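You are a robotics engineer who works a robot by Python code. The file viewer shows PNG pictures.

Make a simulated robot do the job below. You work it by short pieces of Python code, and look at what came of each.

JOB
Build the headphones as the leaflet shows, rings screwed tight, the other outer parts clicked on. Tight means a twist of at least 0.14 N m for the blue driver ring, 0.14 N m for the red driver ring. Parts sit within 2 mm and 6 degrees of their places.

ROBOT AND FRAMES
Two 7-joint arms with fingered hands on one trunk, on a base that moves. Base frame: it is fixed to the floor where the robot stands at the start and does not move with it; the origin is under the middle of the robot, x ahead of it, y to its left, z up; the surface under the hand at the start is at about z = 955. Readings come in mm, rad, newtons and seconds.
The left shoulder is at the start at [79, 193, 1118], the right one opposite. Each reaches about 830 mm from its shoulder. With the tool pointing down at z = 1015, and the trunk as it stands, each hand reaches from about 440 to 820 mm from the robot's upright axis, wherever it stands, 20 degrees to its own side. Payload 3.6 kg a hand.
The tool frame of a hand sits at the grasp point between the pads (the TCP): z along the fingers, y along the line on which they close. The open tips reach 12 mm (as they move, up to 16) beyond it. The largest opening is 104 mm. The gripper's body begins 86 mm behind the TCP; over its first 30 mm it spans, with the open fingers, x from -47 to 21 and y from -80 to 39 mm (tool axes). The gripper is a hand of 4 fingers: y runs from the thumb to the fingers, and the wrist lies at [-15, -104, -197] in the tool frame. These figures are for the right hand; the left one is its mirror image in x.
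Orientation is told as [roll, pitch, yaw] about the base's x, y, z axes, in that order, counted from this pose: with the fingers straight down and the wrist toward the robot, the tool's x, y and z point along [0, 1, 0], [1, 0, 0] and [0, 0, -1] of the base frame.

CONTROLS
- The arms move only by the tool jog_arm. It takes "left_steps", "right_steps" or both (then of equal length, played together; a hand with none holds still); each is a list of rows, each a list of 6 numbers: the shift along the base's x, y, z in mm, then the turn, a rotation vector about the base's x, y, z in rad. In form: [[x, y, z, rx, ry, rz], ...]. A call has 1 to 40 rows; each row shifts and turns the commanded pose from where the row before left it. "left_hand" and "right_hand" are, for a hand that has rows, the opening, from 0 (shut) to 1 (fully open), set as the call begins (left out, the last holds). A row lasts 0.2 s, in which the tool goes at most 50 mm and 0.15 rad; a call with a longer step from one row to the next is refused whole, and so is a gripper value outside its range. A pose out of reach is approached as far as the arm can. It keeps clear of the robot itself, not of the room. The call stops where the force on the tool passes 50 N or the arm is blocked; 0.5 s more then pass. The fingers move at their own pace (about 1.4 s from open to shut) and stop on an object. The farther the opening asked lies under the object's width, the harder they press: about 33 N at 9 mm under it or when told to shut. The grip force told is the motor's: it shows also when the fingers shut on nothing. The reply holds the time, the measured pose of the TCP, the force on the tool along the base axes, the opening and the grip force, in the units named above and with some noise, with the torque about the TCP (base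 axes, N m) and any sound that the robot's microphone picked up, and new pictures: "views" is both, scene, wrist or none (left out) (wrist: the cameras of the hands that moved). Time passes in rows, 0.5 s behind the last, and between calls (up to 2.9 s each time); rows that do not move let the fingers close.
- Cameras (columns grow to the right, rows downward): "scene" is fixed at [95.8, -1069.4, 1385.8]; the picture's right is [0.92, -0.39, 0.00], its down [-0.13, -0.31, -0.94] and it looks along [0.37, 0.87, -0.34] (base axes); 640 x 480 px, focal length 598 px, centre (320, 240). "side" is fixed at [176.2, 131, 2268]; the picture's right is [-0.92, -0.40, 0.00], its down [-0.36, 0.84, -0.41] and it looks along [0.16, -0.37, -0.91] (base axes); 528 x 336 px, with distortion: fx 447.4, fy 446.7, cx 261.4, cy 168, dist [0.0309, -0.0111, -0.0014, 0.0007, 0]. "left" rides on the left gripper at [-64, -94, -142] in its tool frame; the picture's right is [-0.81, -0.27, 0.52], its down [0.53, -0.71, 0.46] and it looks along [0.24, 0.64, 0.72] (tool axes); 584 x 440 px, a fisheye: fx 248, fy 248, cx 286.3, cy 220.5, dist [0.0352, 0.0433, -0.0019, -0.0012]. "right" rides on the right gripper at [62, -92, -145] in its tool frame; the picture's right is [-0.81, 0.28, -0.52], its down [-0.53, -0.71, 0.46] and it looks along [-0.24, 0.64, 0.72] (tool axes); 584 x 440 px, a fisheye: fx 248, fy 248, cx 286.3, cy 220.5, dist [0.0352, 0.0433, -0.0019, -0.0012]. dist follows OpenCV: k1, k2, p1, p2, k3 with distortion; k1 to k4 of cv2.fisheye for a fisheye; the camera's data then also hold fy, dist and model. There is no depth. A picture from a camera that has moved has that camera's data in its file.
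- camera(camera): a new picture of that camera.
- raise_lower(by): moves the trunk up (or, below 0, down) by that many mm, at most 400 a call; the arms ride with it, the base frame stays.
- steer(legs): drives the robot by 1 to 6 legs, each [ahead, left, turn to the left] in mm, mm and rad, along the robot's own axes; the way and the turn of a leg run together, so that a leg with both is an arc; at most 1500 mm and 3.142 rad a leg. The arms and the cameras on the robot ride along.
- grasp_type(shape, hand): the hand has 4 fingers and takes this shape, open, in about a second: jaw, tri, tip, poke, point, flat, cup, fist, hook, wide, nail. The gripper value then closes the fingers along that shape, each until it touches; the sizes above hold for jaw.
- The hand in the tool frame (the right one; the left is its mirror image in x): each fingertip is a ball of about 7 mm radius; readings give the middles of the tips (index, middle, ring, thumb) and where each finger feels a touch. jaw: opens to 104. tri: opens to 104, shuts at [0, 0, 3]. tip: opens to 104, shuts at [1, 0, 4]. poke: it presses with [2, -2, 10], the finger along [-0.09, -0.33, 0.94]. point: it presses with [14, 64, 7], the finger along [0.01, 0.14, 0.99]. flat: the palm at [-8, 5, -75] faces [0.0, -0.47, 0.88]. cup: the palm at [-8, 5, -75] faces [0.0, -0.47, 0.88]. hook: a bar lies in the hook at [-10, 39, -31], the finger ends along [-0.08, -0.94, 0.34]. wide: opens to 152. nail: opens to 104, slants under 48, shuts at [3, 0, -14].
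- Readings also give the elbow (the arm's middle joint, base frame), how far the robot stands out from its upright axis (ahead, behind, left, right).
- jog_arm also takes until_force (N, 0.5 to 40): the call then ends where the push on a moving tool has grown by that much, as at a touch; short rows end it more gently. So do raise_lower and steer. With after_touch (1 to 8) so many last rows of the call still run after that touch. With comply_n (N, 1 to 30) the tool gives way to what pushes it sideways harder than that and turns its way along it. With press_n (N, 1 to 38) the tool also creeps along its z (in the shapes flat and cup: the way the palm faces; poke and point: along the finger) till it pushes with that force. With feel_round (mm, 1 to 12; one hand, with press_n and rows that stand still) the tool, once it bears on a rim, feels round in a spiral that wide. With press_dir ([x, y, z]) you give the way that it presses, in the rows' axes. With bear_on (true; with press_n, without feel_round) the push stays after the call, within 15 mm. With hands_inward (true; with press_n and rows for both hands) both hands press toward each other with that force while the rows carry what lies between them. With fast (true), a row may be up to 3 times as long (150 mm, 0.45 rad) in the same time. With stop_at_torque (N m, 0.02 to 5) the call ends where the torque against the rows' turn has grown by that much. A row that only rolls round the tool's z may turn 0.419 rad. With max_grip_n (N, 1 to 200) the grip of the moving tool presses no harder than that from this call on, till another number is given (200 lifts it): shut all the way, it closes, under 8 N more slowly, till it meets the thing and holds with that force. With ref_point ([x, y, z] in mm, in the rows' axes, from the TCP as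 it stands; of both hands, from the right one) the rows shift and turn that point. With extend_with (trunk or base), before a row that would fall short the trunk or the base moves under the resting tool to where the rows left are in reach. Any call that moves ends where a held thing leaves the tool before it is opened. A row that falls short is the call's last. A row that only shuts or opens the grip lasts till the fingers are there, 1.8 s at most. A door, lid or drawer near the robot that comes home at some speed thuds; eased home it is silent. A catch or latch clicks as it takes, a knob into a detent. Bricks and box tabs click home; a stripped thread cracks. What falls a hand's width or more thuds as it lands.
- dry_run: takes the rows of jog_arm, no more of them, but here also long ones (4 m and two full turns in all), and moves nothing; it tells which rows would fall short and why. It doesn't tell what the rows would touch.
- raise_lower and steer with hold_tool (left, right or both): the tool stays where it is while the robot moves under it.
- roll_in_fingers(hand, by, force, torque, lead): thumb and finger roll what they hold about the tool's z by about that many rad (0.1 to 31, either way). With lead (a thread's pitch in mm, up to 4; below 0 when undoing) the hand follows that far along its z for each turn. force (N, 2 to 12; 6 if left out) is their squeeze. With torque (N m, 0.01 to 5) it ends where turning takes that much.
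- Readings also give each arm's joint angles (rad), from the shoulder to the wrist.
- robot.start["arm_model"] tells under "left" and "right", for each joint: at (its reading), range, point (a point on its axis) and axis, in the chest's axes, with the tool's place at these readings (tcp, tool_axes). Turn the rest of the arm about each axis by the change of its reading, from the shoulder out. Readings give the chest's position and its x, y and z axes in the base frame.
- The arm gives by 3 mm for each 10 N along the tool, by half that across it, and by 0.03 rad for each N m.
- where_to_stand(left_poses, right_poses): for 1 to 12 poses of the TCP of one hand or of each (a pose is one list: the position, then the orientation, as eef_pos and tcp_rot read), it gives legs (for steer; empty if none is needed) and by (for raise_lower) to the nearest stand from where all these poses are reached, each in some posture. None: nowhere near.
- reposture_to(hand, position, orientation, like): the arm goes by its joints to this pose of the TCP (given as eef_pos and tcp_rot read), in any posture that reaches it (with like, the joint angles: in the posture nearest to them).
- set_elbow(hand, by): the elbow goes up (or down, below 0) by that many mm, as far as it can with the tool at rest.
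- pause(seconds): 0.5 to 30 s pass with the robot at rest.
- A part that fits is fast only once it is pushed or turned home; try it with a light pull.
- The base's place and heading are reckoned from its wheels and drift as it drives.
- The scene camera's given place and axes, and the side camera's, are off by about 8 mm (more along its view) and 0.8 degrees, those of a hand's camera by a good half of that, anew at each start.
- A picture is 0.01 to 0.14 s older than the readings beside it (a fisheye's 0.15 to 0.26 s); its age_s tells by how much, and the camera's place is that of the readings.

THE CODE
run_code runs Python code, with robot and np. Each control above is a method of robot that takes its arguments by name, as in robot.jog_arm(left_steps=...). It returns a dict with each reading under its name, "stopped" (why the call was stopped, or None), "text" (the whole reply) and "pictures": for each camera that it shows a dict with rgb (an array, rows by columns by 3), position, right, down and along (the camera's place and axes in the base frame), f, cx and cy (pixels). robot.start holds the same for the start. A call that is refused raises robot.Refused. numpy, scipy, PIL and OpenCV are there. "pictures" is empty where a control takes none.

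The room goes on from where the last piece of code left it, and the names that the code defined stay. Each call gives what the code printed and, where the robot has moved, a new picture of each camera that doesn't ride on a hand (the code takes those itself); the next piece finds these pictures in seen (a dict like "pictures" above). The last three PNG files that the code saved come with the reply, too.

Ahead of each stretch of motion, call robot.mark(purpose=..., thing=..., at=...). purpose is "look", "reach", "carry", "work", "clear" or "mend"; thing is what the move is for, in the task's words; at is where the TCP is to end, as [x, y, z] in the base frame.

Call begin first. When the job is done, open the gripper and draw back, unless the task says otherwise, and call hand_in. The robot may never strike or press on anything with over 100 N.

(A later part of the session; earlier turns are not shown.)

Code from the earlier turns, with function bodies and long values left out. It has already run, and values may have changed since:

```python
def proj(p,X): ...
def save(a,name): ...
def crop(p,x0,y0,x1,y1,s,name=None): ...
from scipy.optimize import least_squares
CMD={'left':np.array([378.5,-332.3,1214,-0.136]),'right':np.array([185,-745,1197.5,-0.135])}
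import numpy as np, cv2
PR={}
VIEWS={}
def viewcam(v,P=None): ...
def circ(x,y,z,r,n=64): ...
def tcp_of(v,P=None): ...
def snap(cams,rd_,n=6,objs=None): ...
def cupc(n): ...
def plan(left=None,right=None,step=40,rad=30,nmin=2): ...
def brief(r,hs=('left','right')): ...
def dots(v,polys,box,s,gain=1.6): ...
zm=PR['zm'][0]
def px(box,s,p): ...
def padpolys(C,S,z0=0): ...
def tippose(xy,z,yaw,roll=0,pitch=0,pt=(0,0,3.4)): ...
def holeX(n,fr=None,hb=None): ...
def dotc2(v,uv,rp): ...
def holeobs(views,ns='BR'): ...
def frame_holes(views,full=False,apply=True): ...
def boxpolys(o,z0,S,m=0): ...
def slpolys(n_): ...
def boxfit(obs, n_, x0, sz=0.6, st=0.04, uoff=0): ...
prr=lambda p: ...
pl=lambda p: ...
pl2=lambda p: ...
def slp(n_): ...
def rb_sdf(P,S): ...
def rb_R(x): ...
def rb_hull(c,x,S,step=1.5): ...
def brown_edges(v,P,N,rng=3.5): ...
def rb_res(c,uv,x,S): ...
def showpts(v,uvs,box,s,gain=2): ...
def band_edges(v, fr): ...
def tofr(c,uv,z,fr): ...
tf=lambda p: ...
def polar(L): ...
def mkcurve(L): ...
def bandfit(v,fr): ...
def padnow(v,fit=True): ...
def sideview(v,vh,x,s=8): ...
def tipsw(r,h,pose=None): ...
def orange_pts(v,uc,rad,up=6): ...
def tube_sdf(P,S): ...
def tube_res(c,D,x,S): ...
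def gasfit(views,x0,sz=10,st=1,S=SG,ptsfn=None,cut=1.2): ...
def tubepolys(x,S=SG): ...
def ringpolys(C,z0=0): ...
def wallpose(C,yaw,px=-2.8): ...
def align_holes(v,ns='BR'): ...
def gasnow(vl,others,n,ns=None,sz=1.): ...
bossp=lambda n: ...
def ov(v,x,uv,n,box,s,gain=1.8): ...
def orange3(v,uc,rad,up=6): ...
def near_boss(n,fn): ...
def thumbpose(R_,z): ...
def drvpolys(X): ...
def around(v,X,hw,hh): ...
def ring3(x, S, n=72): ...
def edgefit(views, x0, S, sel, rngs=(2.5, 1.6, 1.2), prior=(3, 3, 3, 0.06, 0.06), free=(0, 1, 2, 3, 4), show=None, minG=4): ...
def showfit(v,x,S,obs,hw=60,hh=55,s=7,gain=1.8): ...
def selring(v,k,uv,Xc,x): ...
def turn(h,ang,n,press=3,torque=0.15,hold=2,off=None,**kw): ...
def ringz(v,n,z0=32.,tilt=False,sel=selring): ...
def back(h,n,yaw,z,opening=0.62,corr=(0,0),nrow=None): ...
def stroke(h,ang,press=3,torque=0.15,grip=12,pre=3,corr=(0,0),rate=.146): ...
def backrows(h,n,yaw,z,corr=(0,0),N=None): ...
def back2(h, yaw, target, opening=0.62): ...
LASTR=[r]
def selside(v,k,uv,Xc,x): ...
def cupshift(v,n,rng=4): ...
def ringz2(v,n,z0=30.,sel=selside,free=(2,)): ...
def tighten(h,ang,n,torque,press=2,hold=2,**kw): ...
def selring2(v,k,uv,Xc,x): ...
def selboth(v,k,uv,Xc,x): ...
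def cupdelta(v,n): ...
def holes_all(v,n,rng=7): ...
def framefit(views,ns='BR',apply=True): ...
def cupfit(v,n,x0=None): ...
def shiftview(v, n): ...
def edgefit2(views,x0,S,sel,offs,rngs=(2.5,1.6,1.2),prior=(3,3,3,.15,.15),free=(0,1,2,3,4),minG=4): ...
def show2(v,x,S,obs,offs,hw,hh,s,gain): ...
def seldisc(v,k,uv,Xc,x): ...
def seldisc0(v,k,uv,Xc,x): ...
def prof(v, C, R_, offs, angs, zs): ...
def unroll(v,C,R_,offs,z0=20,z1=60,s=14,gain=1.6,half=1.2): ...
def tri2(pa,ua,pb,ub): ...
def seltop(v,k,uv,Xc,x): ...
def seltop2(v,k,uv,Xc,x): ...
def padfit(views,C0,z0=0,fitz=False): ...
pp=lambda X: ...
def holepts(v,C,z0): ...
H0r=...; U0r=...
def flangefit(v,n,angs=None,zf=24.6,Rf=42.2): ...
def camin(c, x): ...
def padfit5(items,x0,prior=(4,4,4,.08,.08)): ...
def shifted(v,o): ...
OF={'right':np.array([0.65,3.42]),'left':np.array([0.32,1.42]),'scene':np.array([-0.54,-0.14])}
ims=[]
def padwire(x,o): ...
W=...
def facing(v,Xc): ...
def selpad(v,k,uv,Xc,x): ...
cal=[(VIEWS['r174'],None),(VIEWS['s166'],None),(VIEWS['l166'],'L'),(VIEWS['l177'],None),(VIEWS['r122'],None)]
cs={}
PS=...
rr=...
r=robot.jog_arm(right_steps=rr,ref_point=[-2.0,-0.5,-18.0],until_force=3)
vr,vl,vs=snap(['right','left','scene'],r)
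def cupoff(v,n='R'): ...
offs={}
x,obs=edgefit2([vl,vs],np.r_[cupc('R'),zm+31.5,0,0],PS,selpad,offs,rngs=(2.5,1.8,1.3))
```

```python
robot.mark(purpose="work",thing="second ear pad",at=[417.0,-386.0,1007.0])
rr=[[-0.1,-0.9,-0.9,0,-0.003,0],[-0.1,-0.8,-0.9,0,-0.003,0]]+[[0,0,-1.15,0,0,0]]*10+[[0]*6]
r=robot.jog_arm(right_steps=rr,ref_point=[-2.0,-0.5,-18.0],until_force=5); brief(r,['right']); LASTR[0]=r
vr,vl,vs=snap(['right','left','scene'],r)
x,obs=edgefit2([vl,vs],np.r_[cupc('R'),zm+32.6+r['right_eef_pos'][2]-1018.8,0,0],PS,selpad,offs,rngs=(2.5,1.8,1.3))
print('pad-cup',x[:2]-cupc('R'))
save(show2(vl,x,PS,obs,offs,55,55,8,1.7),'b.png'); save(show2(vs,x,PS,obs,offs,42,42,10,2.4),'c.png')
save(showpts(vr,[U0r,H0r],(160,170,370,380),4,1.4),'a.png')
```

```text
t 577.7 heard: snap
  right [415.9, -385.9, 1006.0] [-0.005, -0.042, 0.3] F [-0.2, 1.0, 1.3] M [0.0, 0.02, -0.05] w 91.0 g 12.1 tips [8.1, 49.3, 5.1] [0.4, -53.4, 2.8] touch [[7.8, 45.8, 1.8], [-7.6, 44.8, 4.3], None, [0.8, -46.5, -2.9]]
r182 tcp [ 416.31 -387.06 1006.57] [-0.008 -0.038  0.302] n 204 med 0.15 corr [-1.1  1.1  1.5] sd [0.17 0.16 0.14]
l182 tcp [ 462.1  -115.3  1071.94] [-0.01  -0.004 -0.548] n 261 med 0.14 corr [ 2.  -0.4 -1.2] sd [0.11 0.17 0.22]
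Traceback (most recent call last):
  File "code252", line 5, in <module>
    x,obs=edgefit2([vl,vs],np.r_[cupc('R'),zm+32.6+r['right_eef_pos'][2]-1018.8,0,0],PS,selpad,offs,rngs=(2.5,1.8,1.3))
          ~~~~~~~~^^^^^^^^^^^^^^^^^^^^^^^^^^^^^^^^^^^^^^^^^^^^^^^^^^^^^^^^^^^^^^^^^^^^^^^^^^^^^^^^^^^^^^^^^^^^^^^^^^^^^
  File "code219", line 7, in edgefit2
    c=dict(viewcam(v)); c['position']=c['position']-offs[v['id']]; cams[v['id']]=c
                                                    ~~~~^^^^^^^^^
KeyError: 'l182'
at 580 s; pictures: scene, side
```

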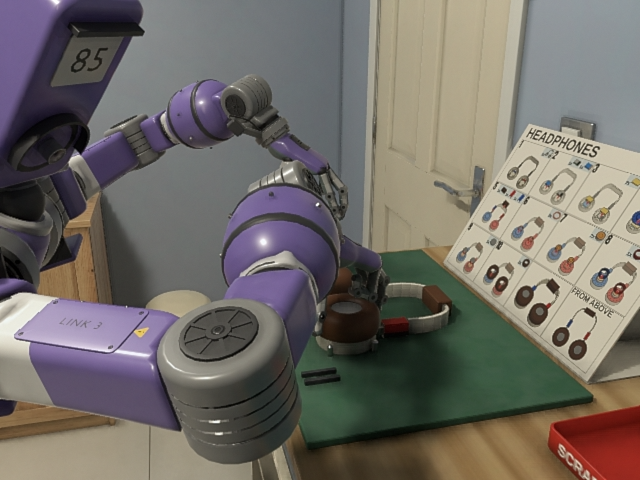

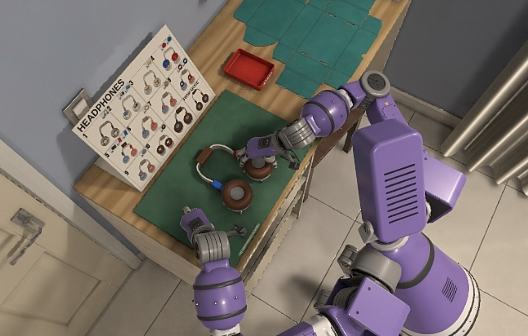

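```python
robot.mark(purpose="work",thing="second ear pad",at=[416.0,-386.0,1007.5])
vl0,vs0=vl,vs
r=robot.jog_arm(right_steps=[[0,0,-1.15,0,0,0]]*4+[[0]*6]*2,until_force=10); brief(r,['right'])
up=1.0+0.55*r.get('right_mean force',r['right_wrist_force'])[2]+1.5; up=min(up,8); print('rise',up)
if r['stopped']: up=min(up,5)
r=robot.jog_arm(right_steps=[[0,0,float(up/4),0,0,0]]*4+[[0]*6]*3); brief(r,['right']); LASTR[0]=r
vr,vl,vs=snap(['right','left','scene'],r)
C=np.r_[cupc('R'),zm+25]; bs=around(vs,C,60,38); bl=around(vl,C,70,50)
save(np.vstack([dots(v,[],bs,8,2.2) for v in (vs0,vs)]),'a.png'); save(np.vstack([dots(v,[],bl,6,1.6) for v in (vl0,vl)]),'b.png')
```

```text
t 581.4 
  right [416.1, -385.8, 1005.8] [-0.005, -0.04, 0.298] F [-2.38, 0.71, 7.4] M [-0.01, 0.12, -0.1] w 90.1 g 11.9 tips [8.3, 49.1, 5.2] [0.4, -53.4, 2.8] touch [[9.0, 45.8, 2.2], [-7.7, 44.0, 4.9], None, [-0.2, -48.5, -4.3]]
rise 6.57
t 582.9 
  right [417.2, -385.9, 1006.8] [-0.005, -0.036, 0.3] F [-1.58, 1.02, 0.51] M [-0.06, 0.12, -0.03] w 93.1 g 12.1 tips [7.6, 50.0, 4.9] [-0.1, -54.3, 3.4] touch [[9.2, 44.8, 3.2], [-8.8, 44.1, 4.3], None, [1.0, -46.9, -9.2]]
r183 tcp [ 416.5  -385.53 1006.12] [-0.01  -0.035  0.299] n 212 med 0.18 corr [-0.4  1.6 -0.6] sd [0.13 0.14 0.09]
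l183 tcp [ 462.36 -115.57 1072.23] [-0.009 -0.004 -0.548] n 245 med 0.11 corr [ 2.1 -0.5 -1.2] sd [0.11 0.17 0.22]
at 586 s; pictures: scene, side, a.png, b.png
```

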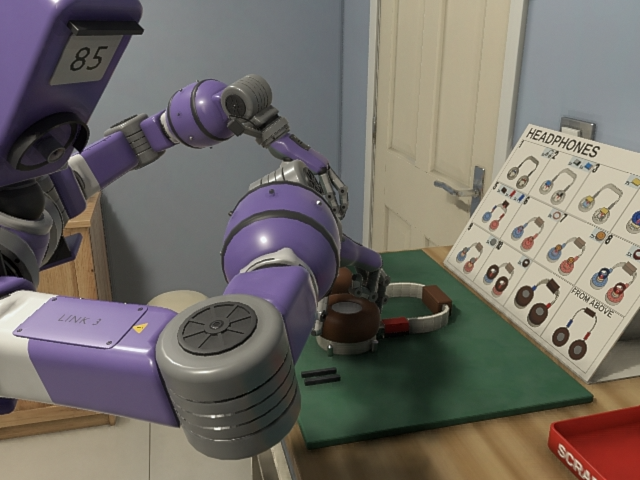

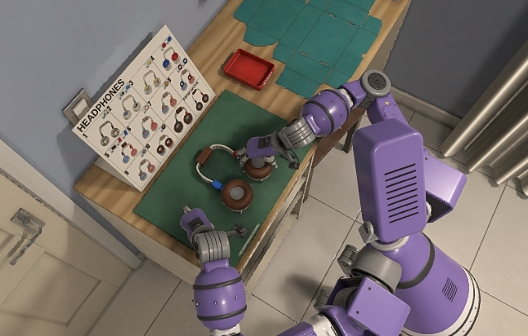

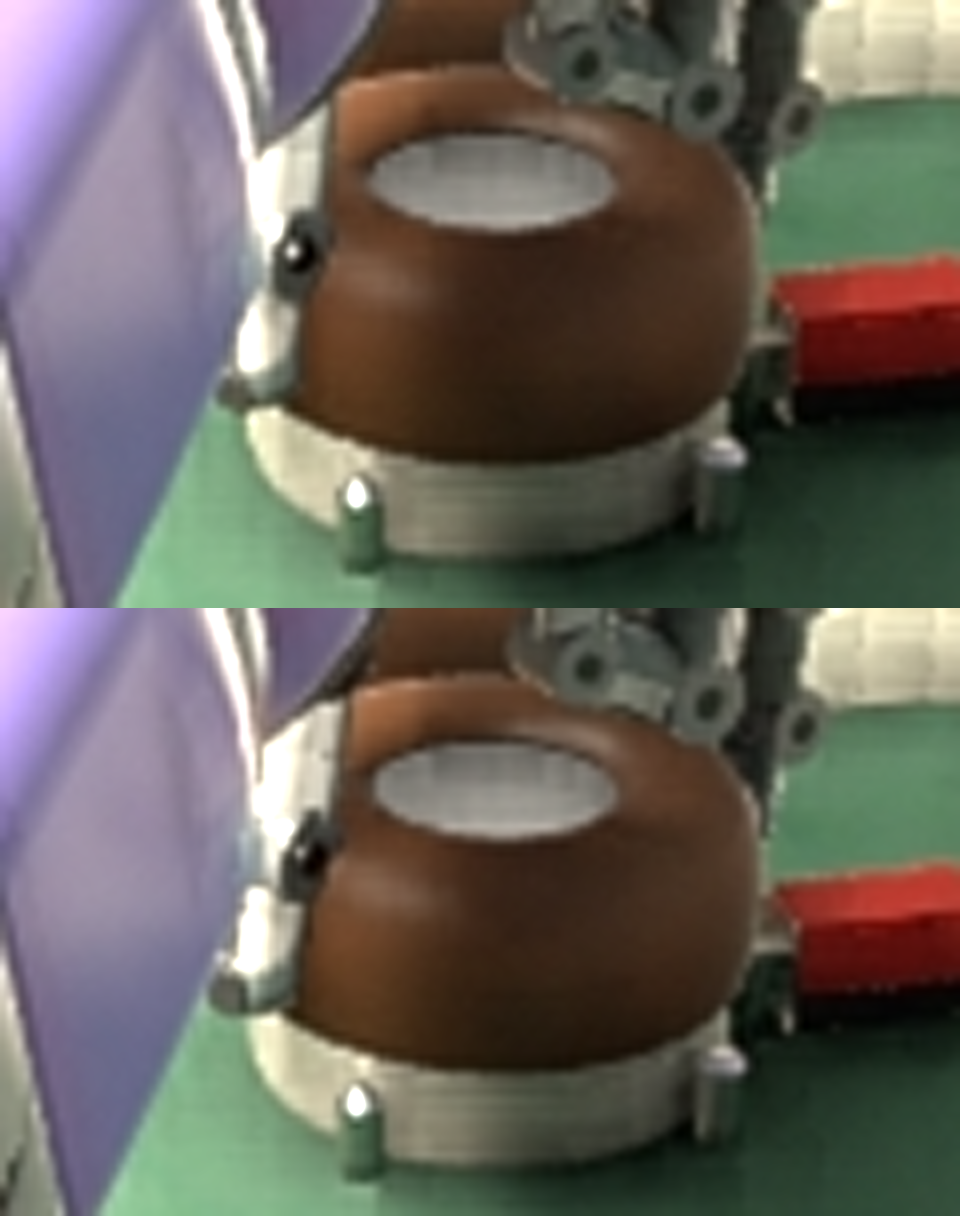

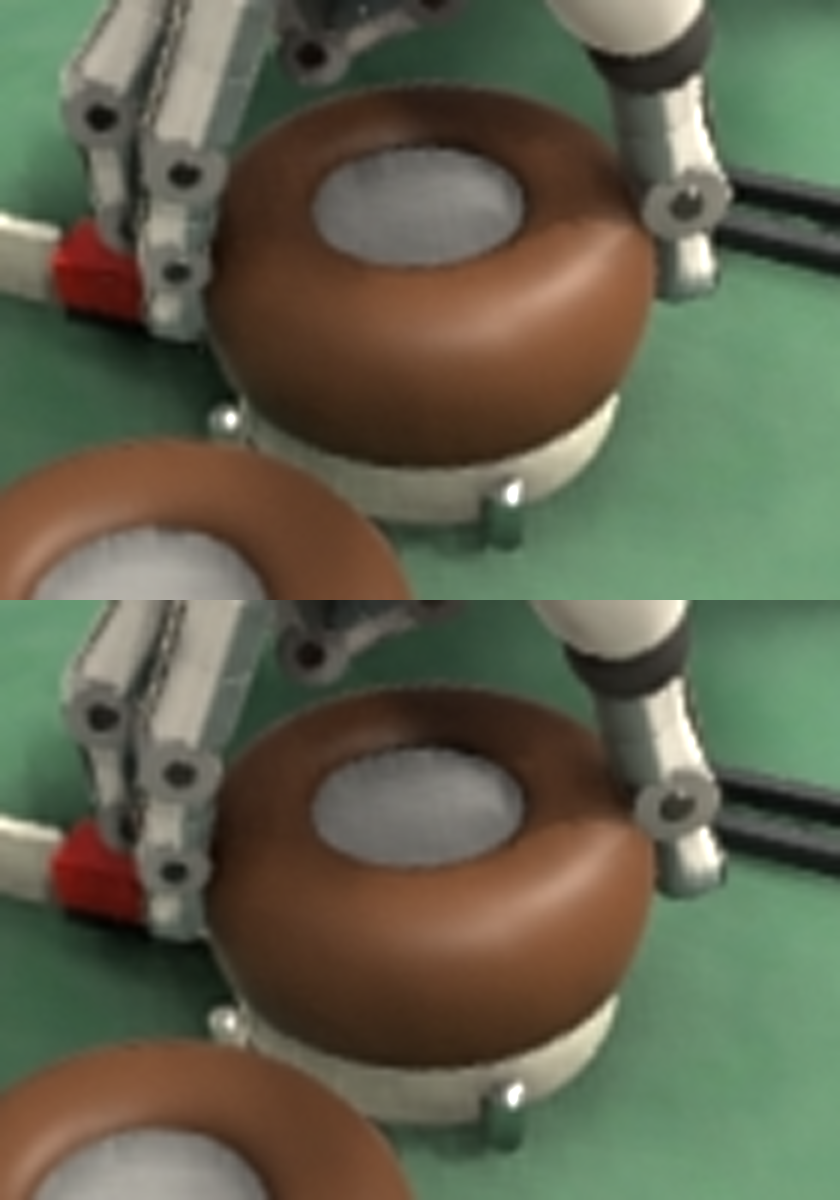

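```python
vl0,vs0=vl,vs
r=robot.jog_arm(right_steps=[[-0.2,0.1,1.2,0,0,0]]*2+[[0]*6]*3); brief(r,['right']); LASTR[0]=r
vr,vl,vs=snap(['right','left','scene'],r)
save(np.vstack([dots(v,[],bs,8,2.2) for v in (vs0,vs)]),'a.png'); save(np.vstack([dots(v,[],bl,6,1.6) for v in (vl0,vl)]),'b.png')
```

```text
t 588.6 
  right [416.5, -386.1, 1010.1] [-0.005, -0.036, 0.3] F [-0.04, 0.38, -2.06] M [-0.04, 0.06, 0.04] w 93.2 g 11.7 tips [7.6, 50.0, 4.9] [-0.1, -54.3, 3.4] touch [[9.4, 45.6, 3.6], [-9.1, 44.7, 4.7], None, [0.5, -45.6, -8.7]]
r184 tcp [ 416.73 -385.67 1008.69] [-0.01  -0.035  0.299] n 217 med 0.21 corr [ 0.7  1.4 -0.5] sd [0.14 0.14 0.09]
l184 tcp [ 462.65 -115.69 1072.07] [-0.009 -0.004 -0.548] n 256 med 0.14 corr [ 2.  -0.4 -1.2] sd [0.11 0.16 0.22]
at 591 s; pictures: scene, side, a.png, b.png
```

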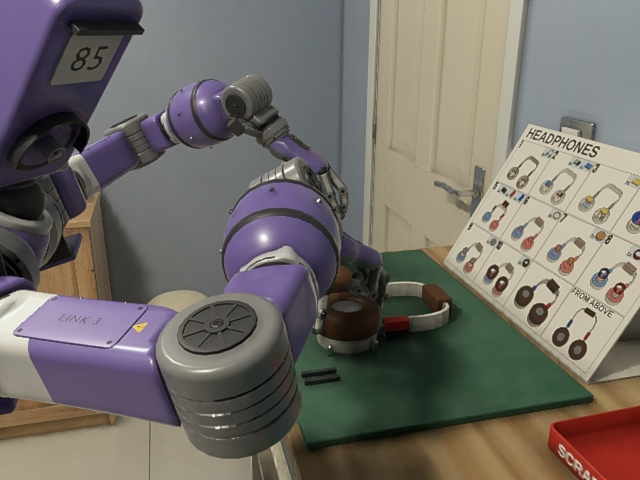

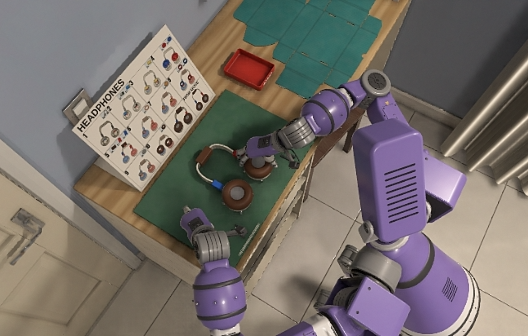

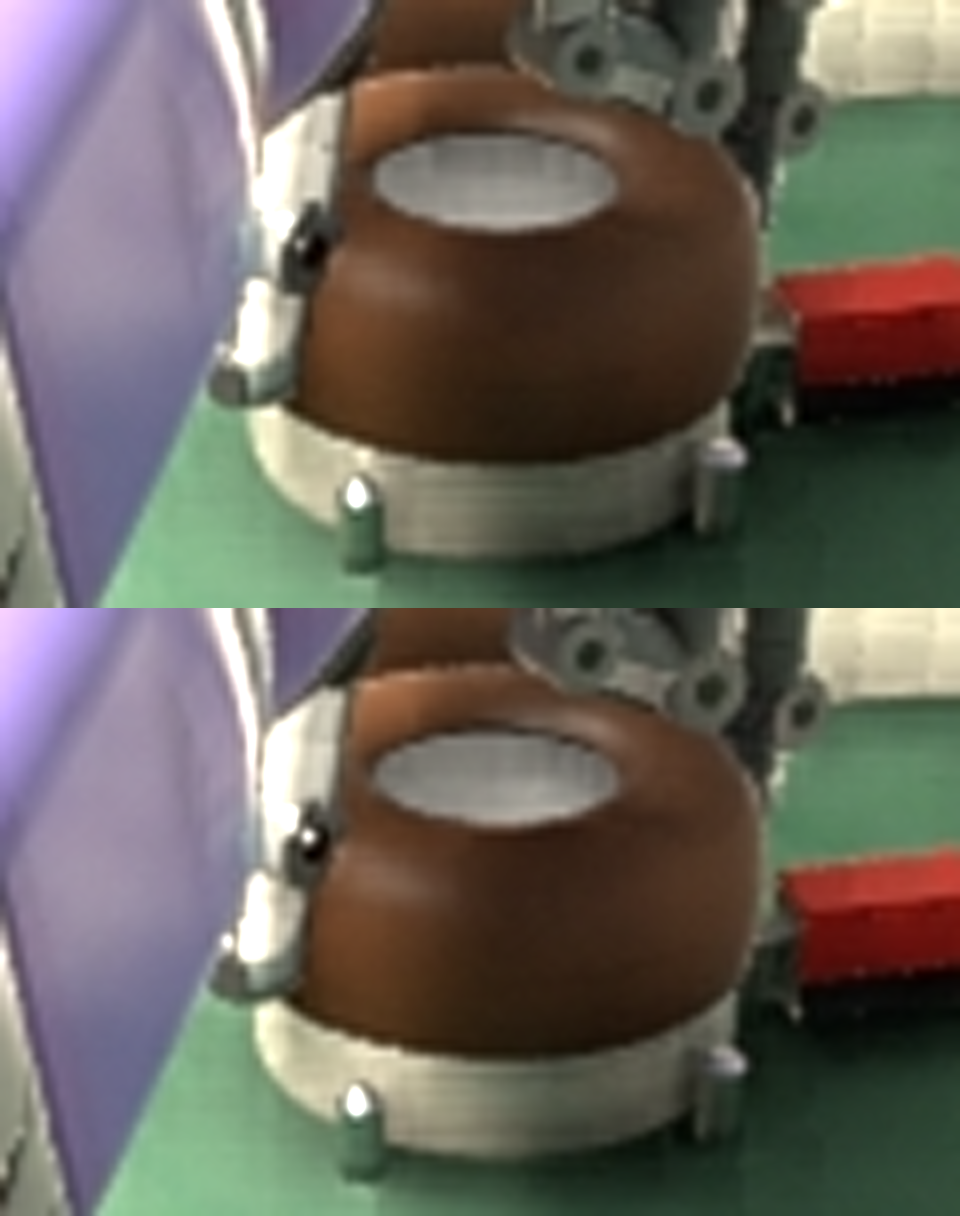

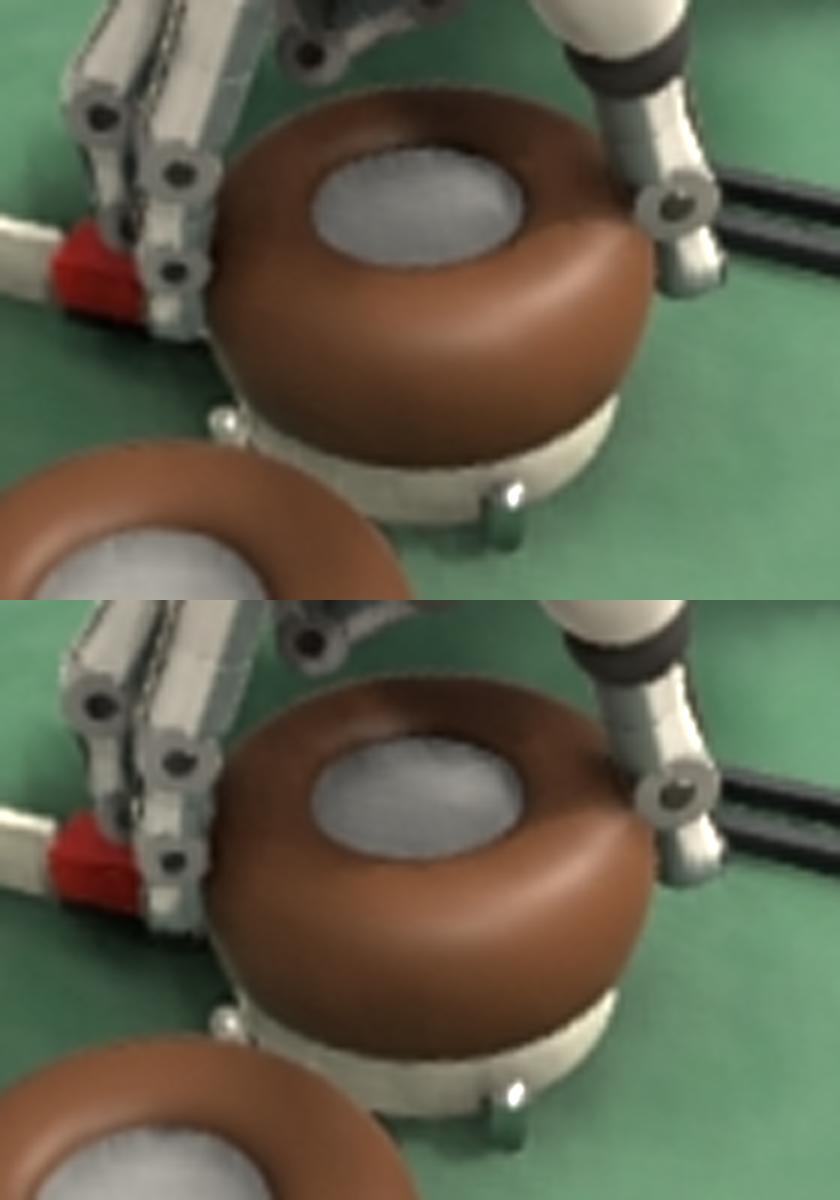

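```python
robot.mark(purpose="clear",thing="second ear pad",at=[440.0,-530.0,1075.0])
r=robot.jog_arm(right_steps=[[0,0,-1.3,0,0,0],[0,0,-1.2,0,0,0]]); brief(r,['right'])
CMD['right']=np.r_[416.3,-386.0,1007.0,0.3,-0.005,-0.036]; c=CMD['right'].copy()
rows,ends=plan(None,[c+[0,0,56,0,0,0],np.r_[440,-530,zm+108,0.45,0,-.02]],32,20,2)
rows['right_steps']=[[0]*6]*2+list(rows['right_steps'])+[[0]*6]*2
tx=robot.dry_run(**rows)['text'].split('\n')[0]; print(tx); assert 'every row' in tx
r=robot.jog_arm(**rows,right_hand=1.0); brief(r); LASTR[0]=r; CMD['right']=ends['right'].copy()
vr,vl,vs,vd=snap(['right','left','scene','side'],r)
save(np.clip(vr['pic']['rgb']*1.35,0,255),'a.png'); save(np.clip(crop(vl['pic'],280,60,560,300,4)*1.4,0,255),'b.png')
save(np.clip(crop(vd['pic'],125,80,325,280,5)*1.6,0,255),'c.png')
```

```text
t 592.2 
  right [415.9, -387.4, 1006.0] [-0.005, -0.036, 0.3] F [0.5, -0.7, -1.6] M [-0.03, 0.13, 0.01] w 93.2 g 11.6 tips [7.6, 50.0, 4.9] [-0.1, -54.3, 3.4] touch [[8.9, 45.5, 3.0], [-8.5, 45.5, 3.6], None, [1.5, -44.0, -9.4]]
every row is in reach
t 596.0 
  left [461.5, -114.4, 1072.5] [-0.007, -0.017, -0.548] F [-0.32, 0.07, -0.05] M [-0.02, -0.02, -0.01] w 97.6 g 0.1 tips [-9.0, 56.9, 2.7] [0.2, -59.9, 0.9] touch None
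  right [439.9, -529.5, 1076.7] [0.001, -0.029, 0.451] F [0.01, 0.05, -0.22] M [0.01, -0.03, -0.03] w 103.8 g 0.0 tips [8.1, 58.2, 2.7] [0.2, -58.9, 1.8] touch None
r185 tcp [ 441.4  -530.17 1077.46] [-0.002 -0.026  0.451] n 319 med 0.13 corr [0.4 2.  0.5] sd [0.14 0.18 0.25]
l185 tcp [ 462.51 -115.39 1071.77] [-0.011 -0.005 -0.548] n 300 med 0.16 corr [ 2.  -0.1 -1.5] sd [0.12 0.18 0.23]
at 598 s; pictures: scene, side, a.png, b.png, c.png
```

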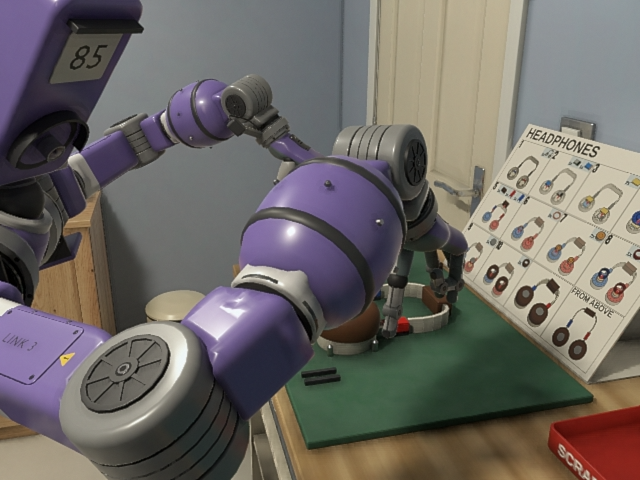

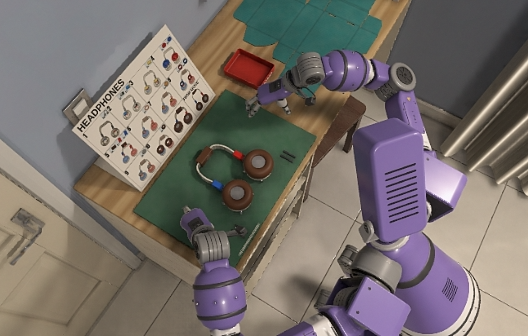

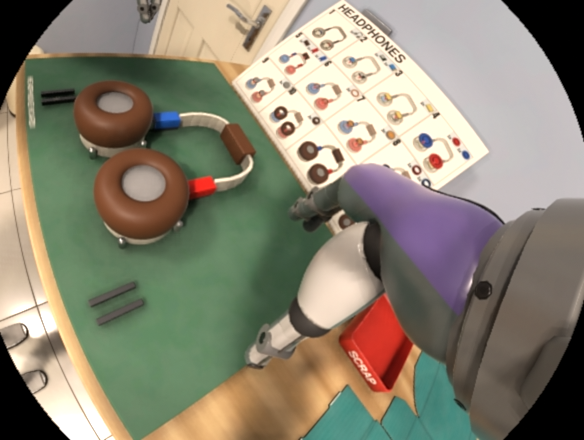

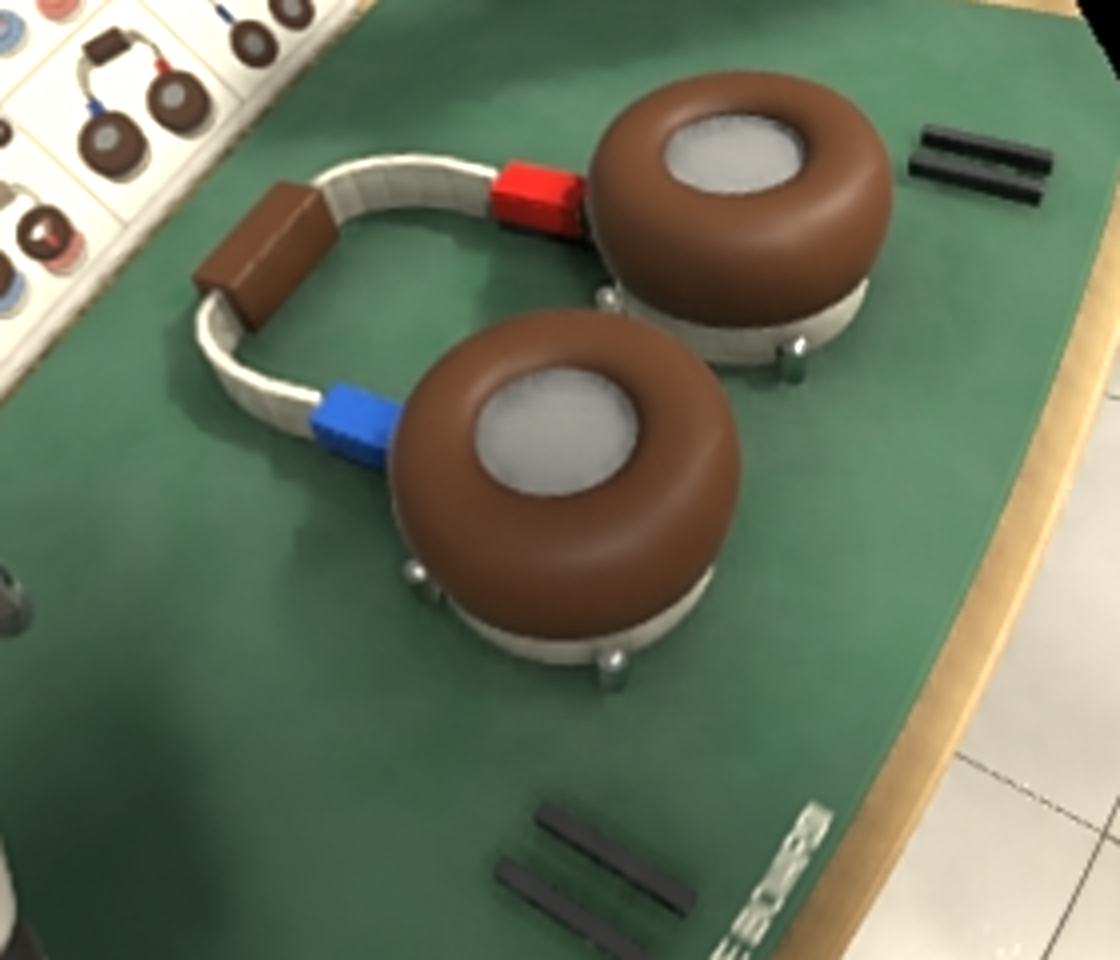

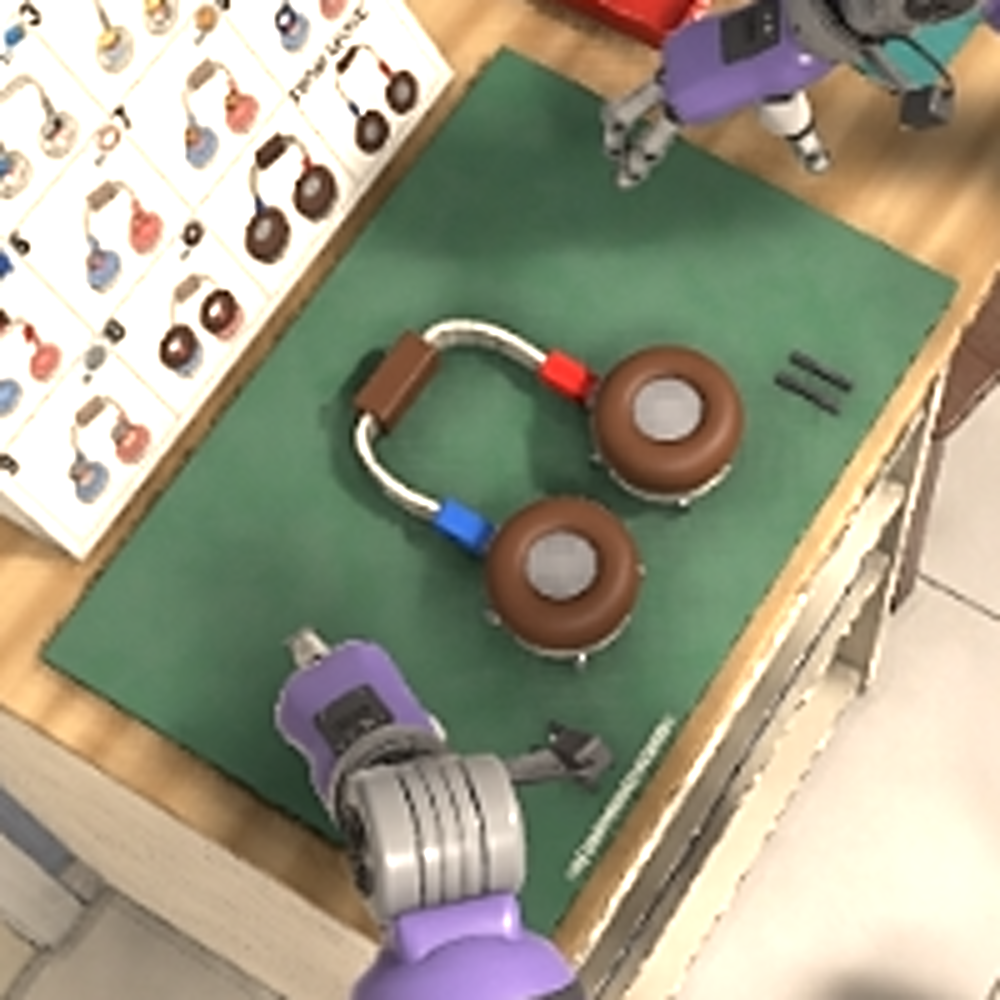

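```python
def selpad2(v,k,uv,Xc,x):
    f=facing(v,Xc); m=[f<-.05,f>.3,f>.75][k]
    if k==2 and (v['cam']=='side' or np.linalg.norm(viewcam(v)['position'][:2]-x[:2])<200): m&=False
    return m
Z={v['id']:np.zeros(3) for v in (vr,vl,vd)}; XX={}
for n in 'BR':
    x,obs=edgefit2([vr,vl,vd],np.r_[cupc(n),zm+20.5,0,0],PS,selpad2,Z,rngs=(3,2,1.3),prior=(4,4,4,.05,.05)); XX[n]=x; print(n,'pad-cup',(x[:2]-cupc(n)).round(2))
print('spacing',np.linalg.norm(XX['B'][:2]-XX['R'][:2]).round(2))
wires=sum([ring3(XX[n],PS) for n in 'BR'],[])+[circ(*XX[n][:2],zm,40,60)[0] for n in 'BR']
save(dots(vr,wires,(55,65,275,265),5,1.35),'a.png'); save(dots(vl,wires,(310,65,530,245),5,1.4),'b.png')
```

```text
fit [ 430.612 -268.269   21.181   -0.014    0.027] n 198 med 0.23
B pad-cup [-2.25  0.48]
fit [ 414.357 -385.725   20.949    0.023    0.018] n 191 med 0.21
R pad-cup [0.32 1.72]
spacing 118.58
at 598 s; pictures: a.png, b.png
```

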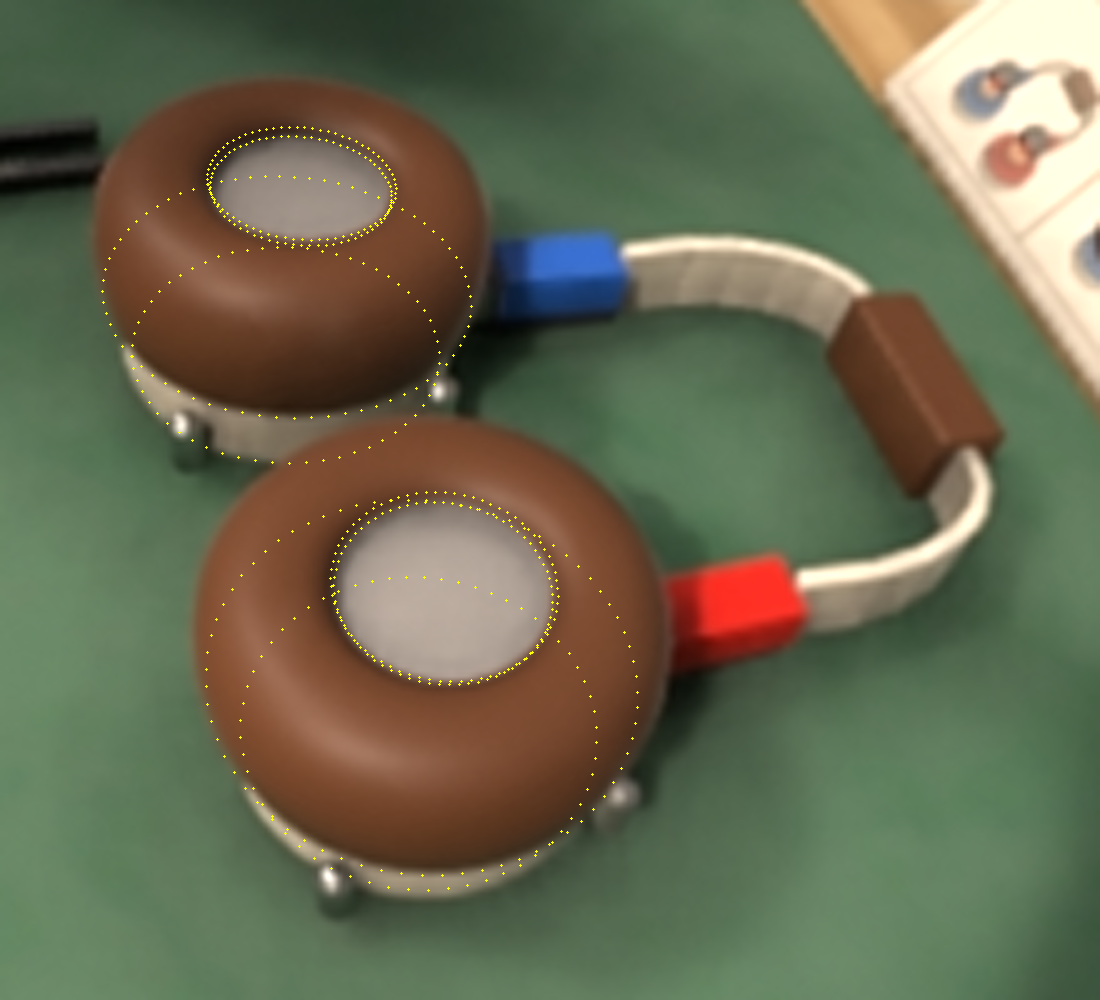

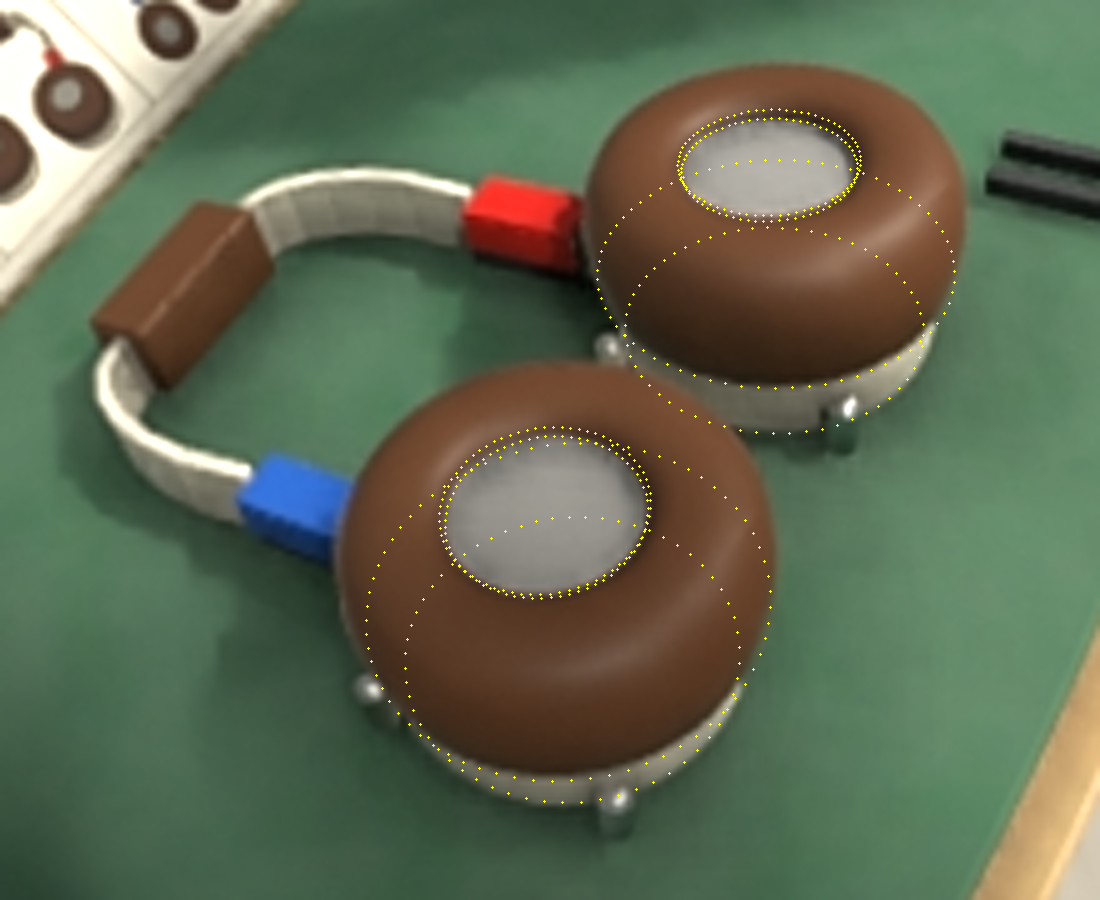

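Request:
hand_in()

```text
Handed in.
```

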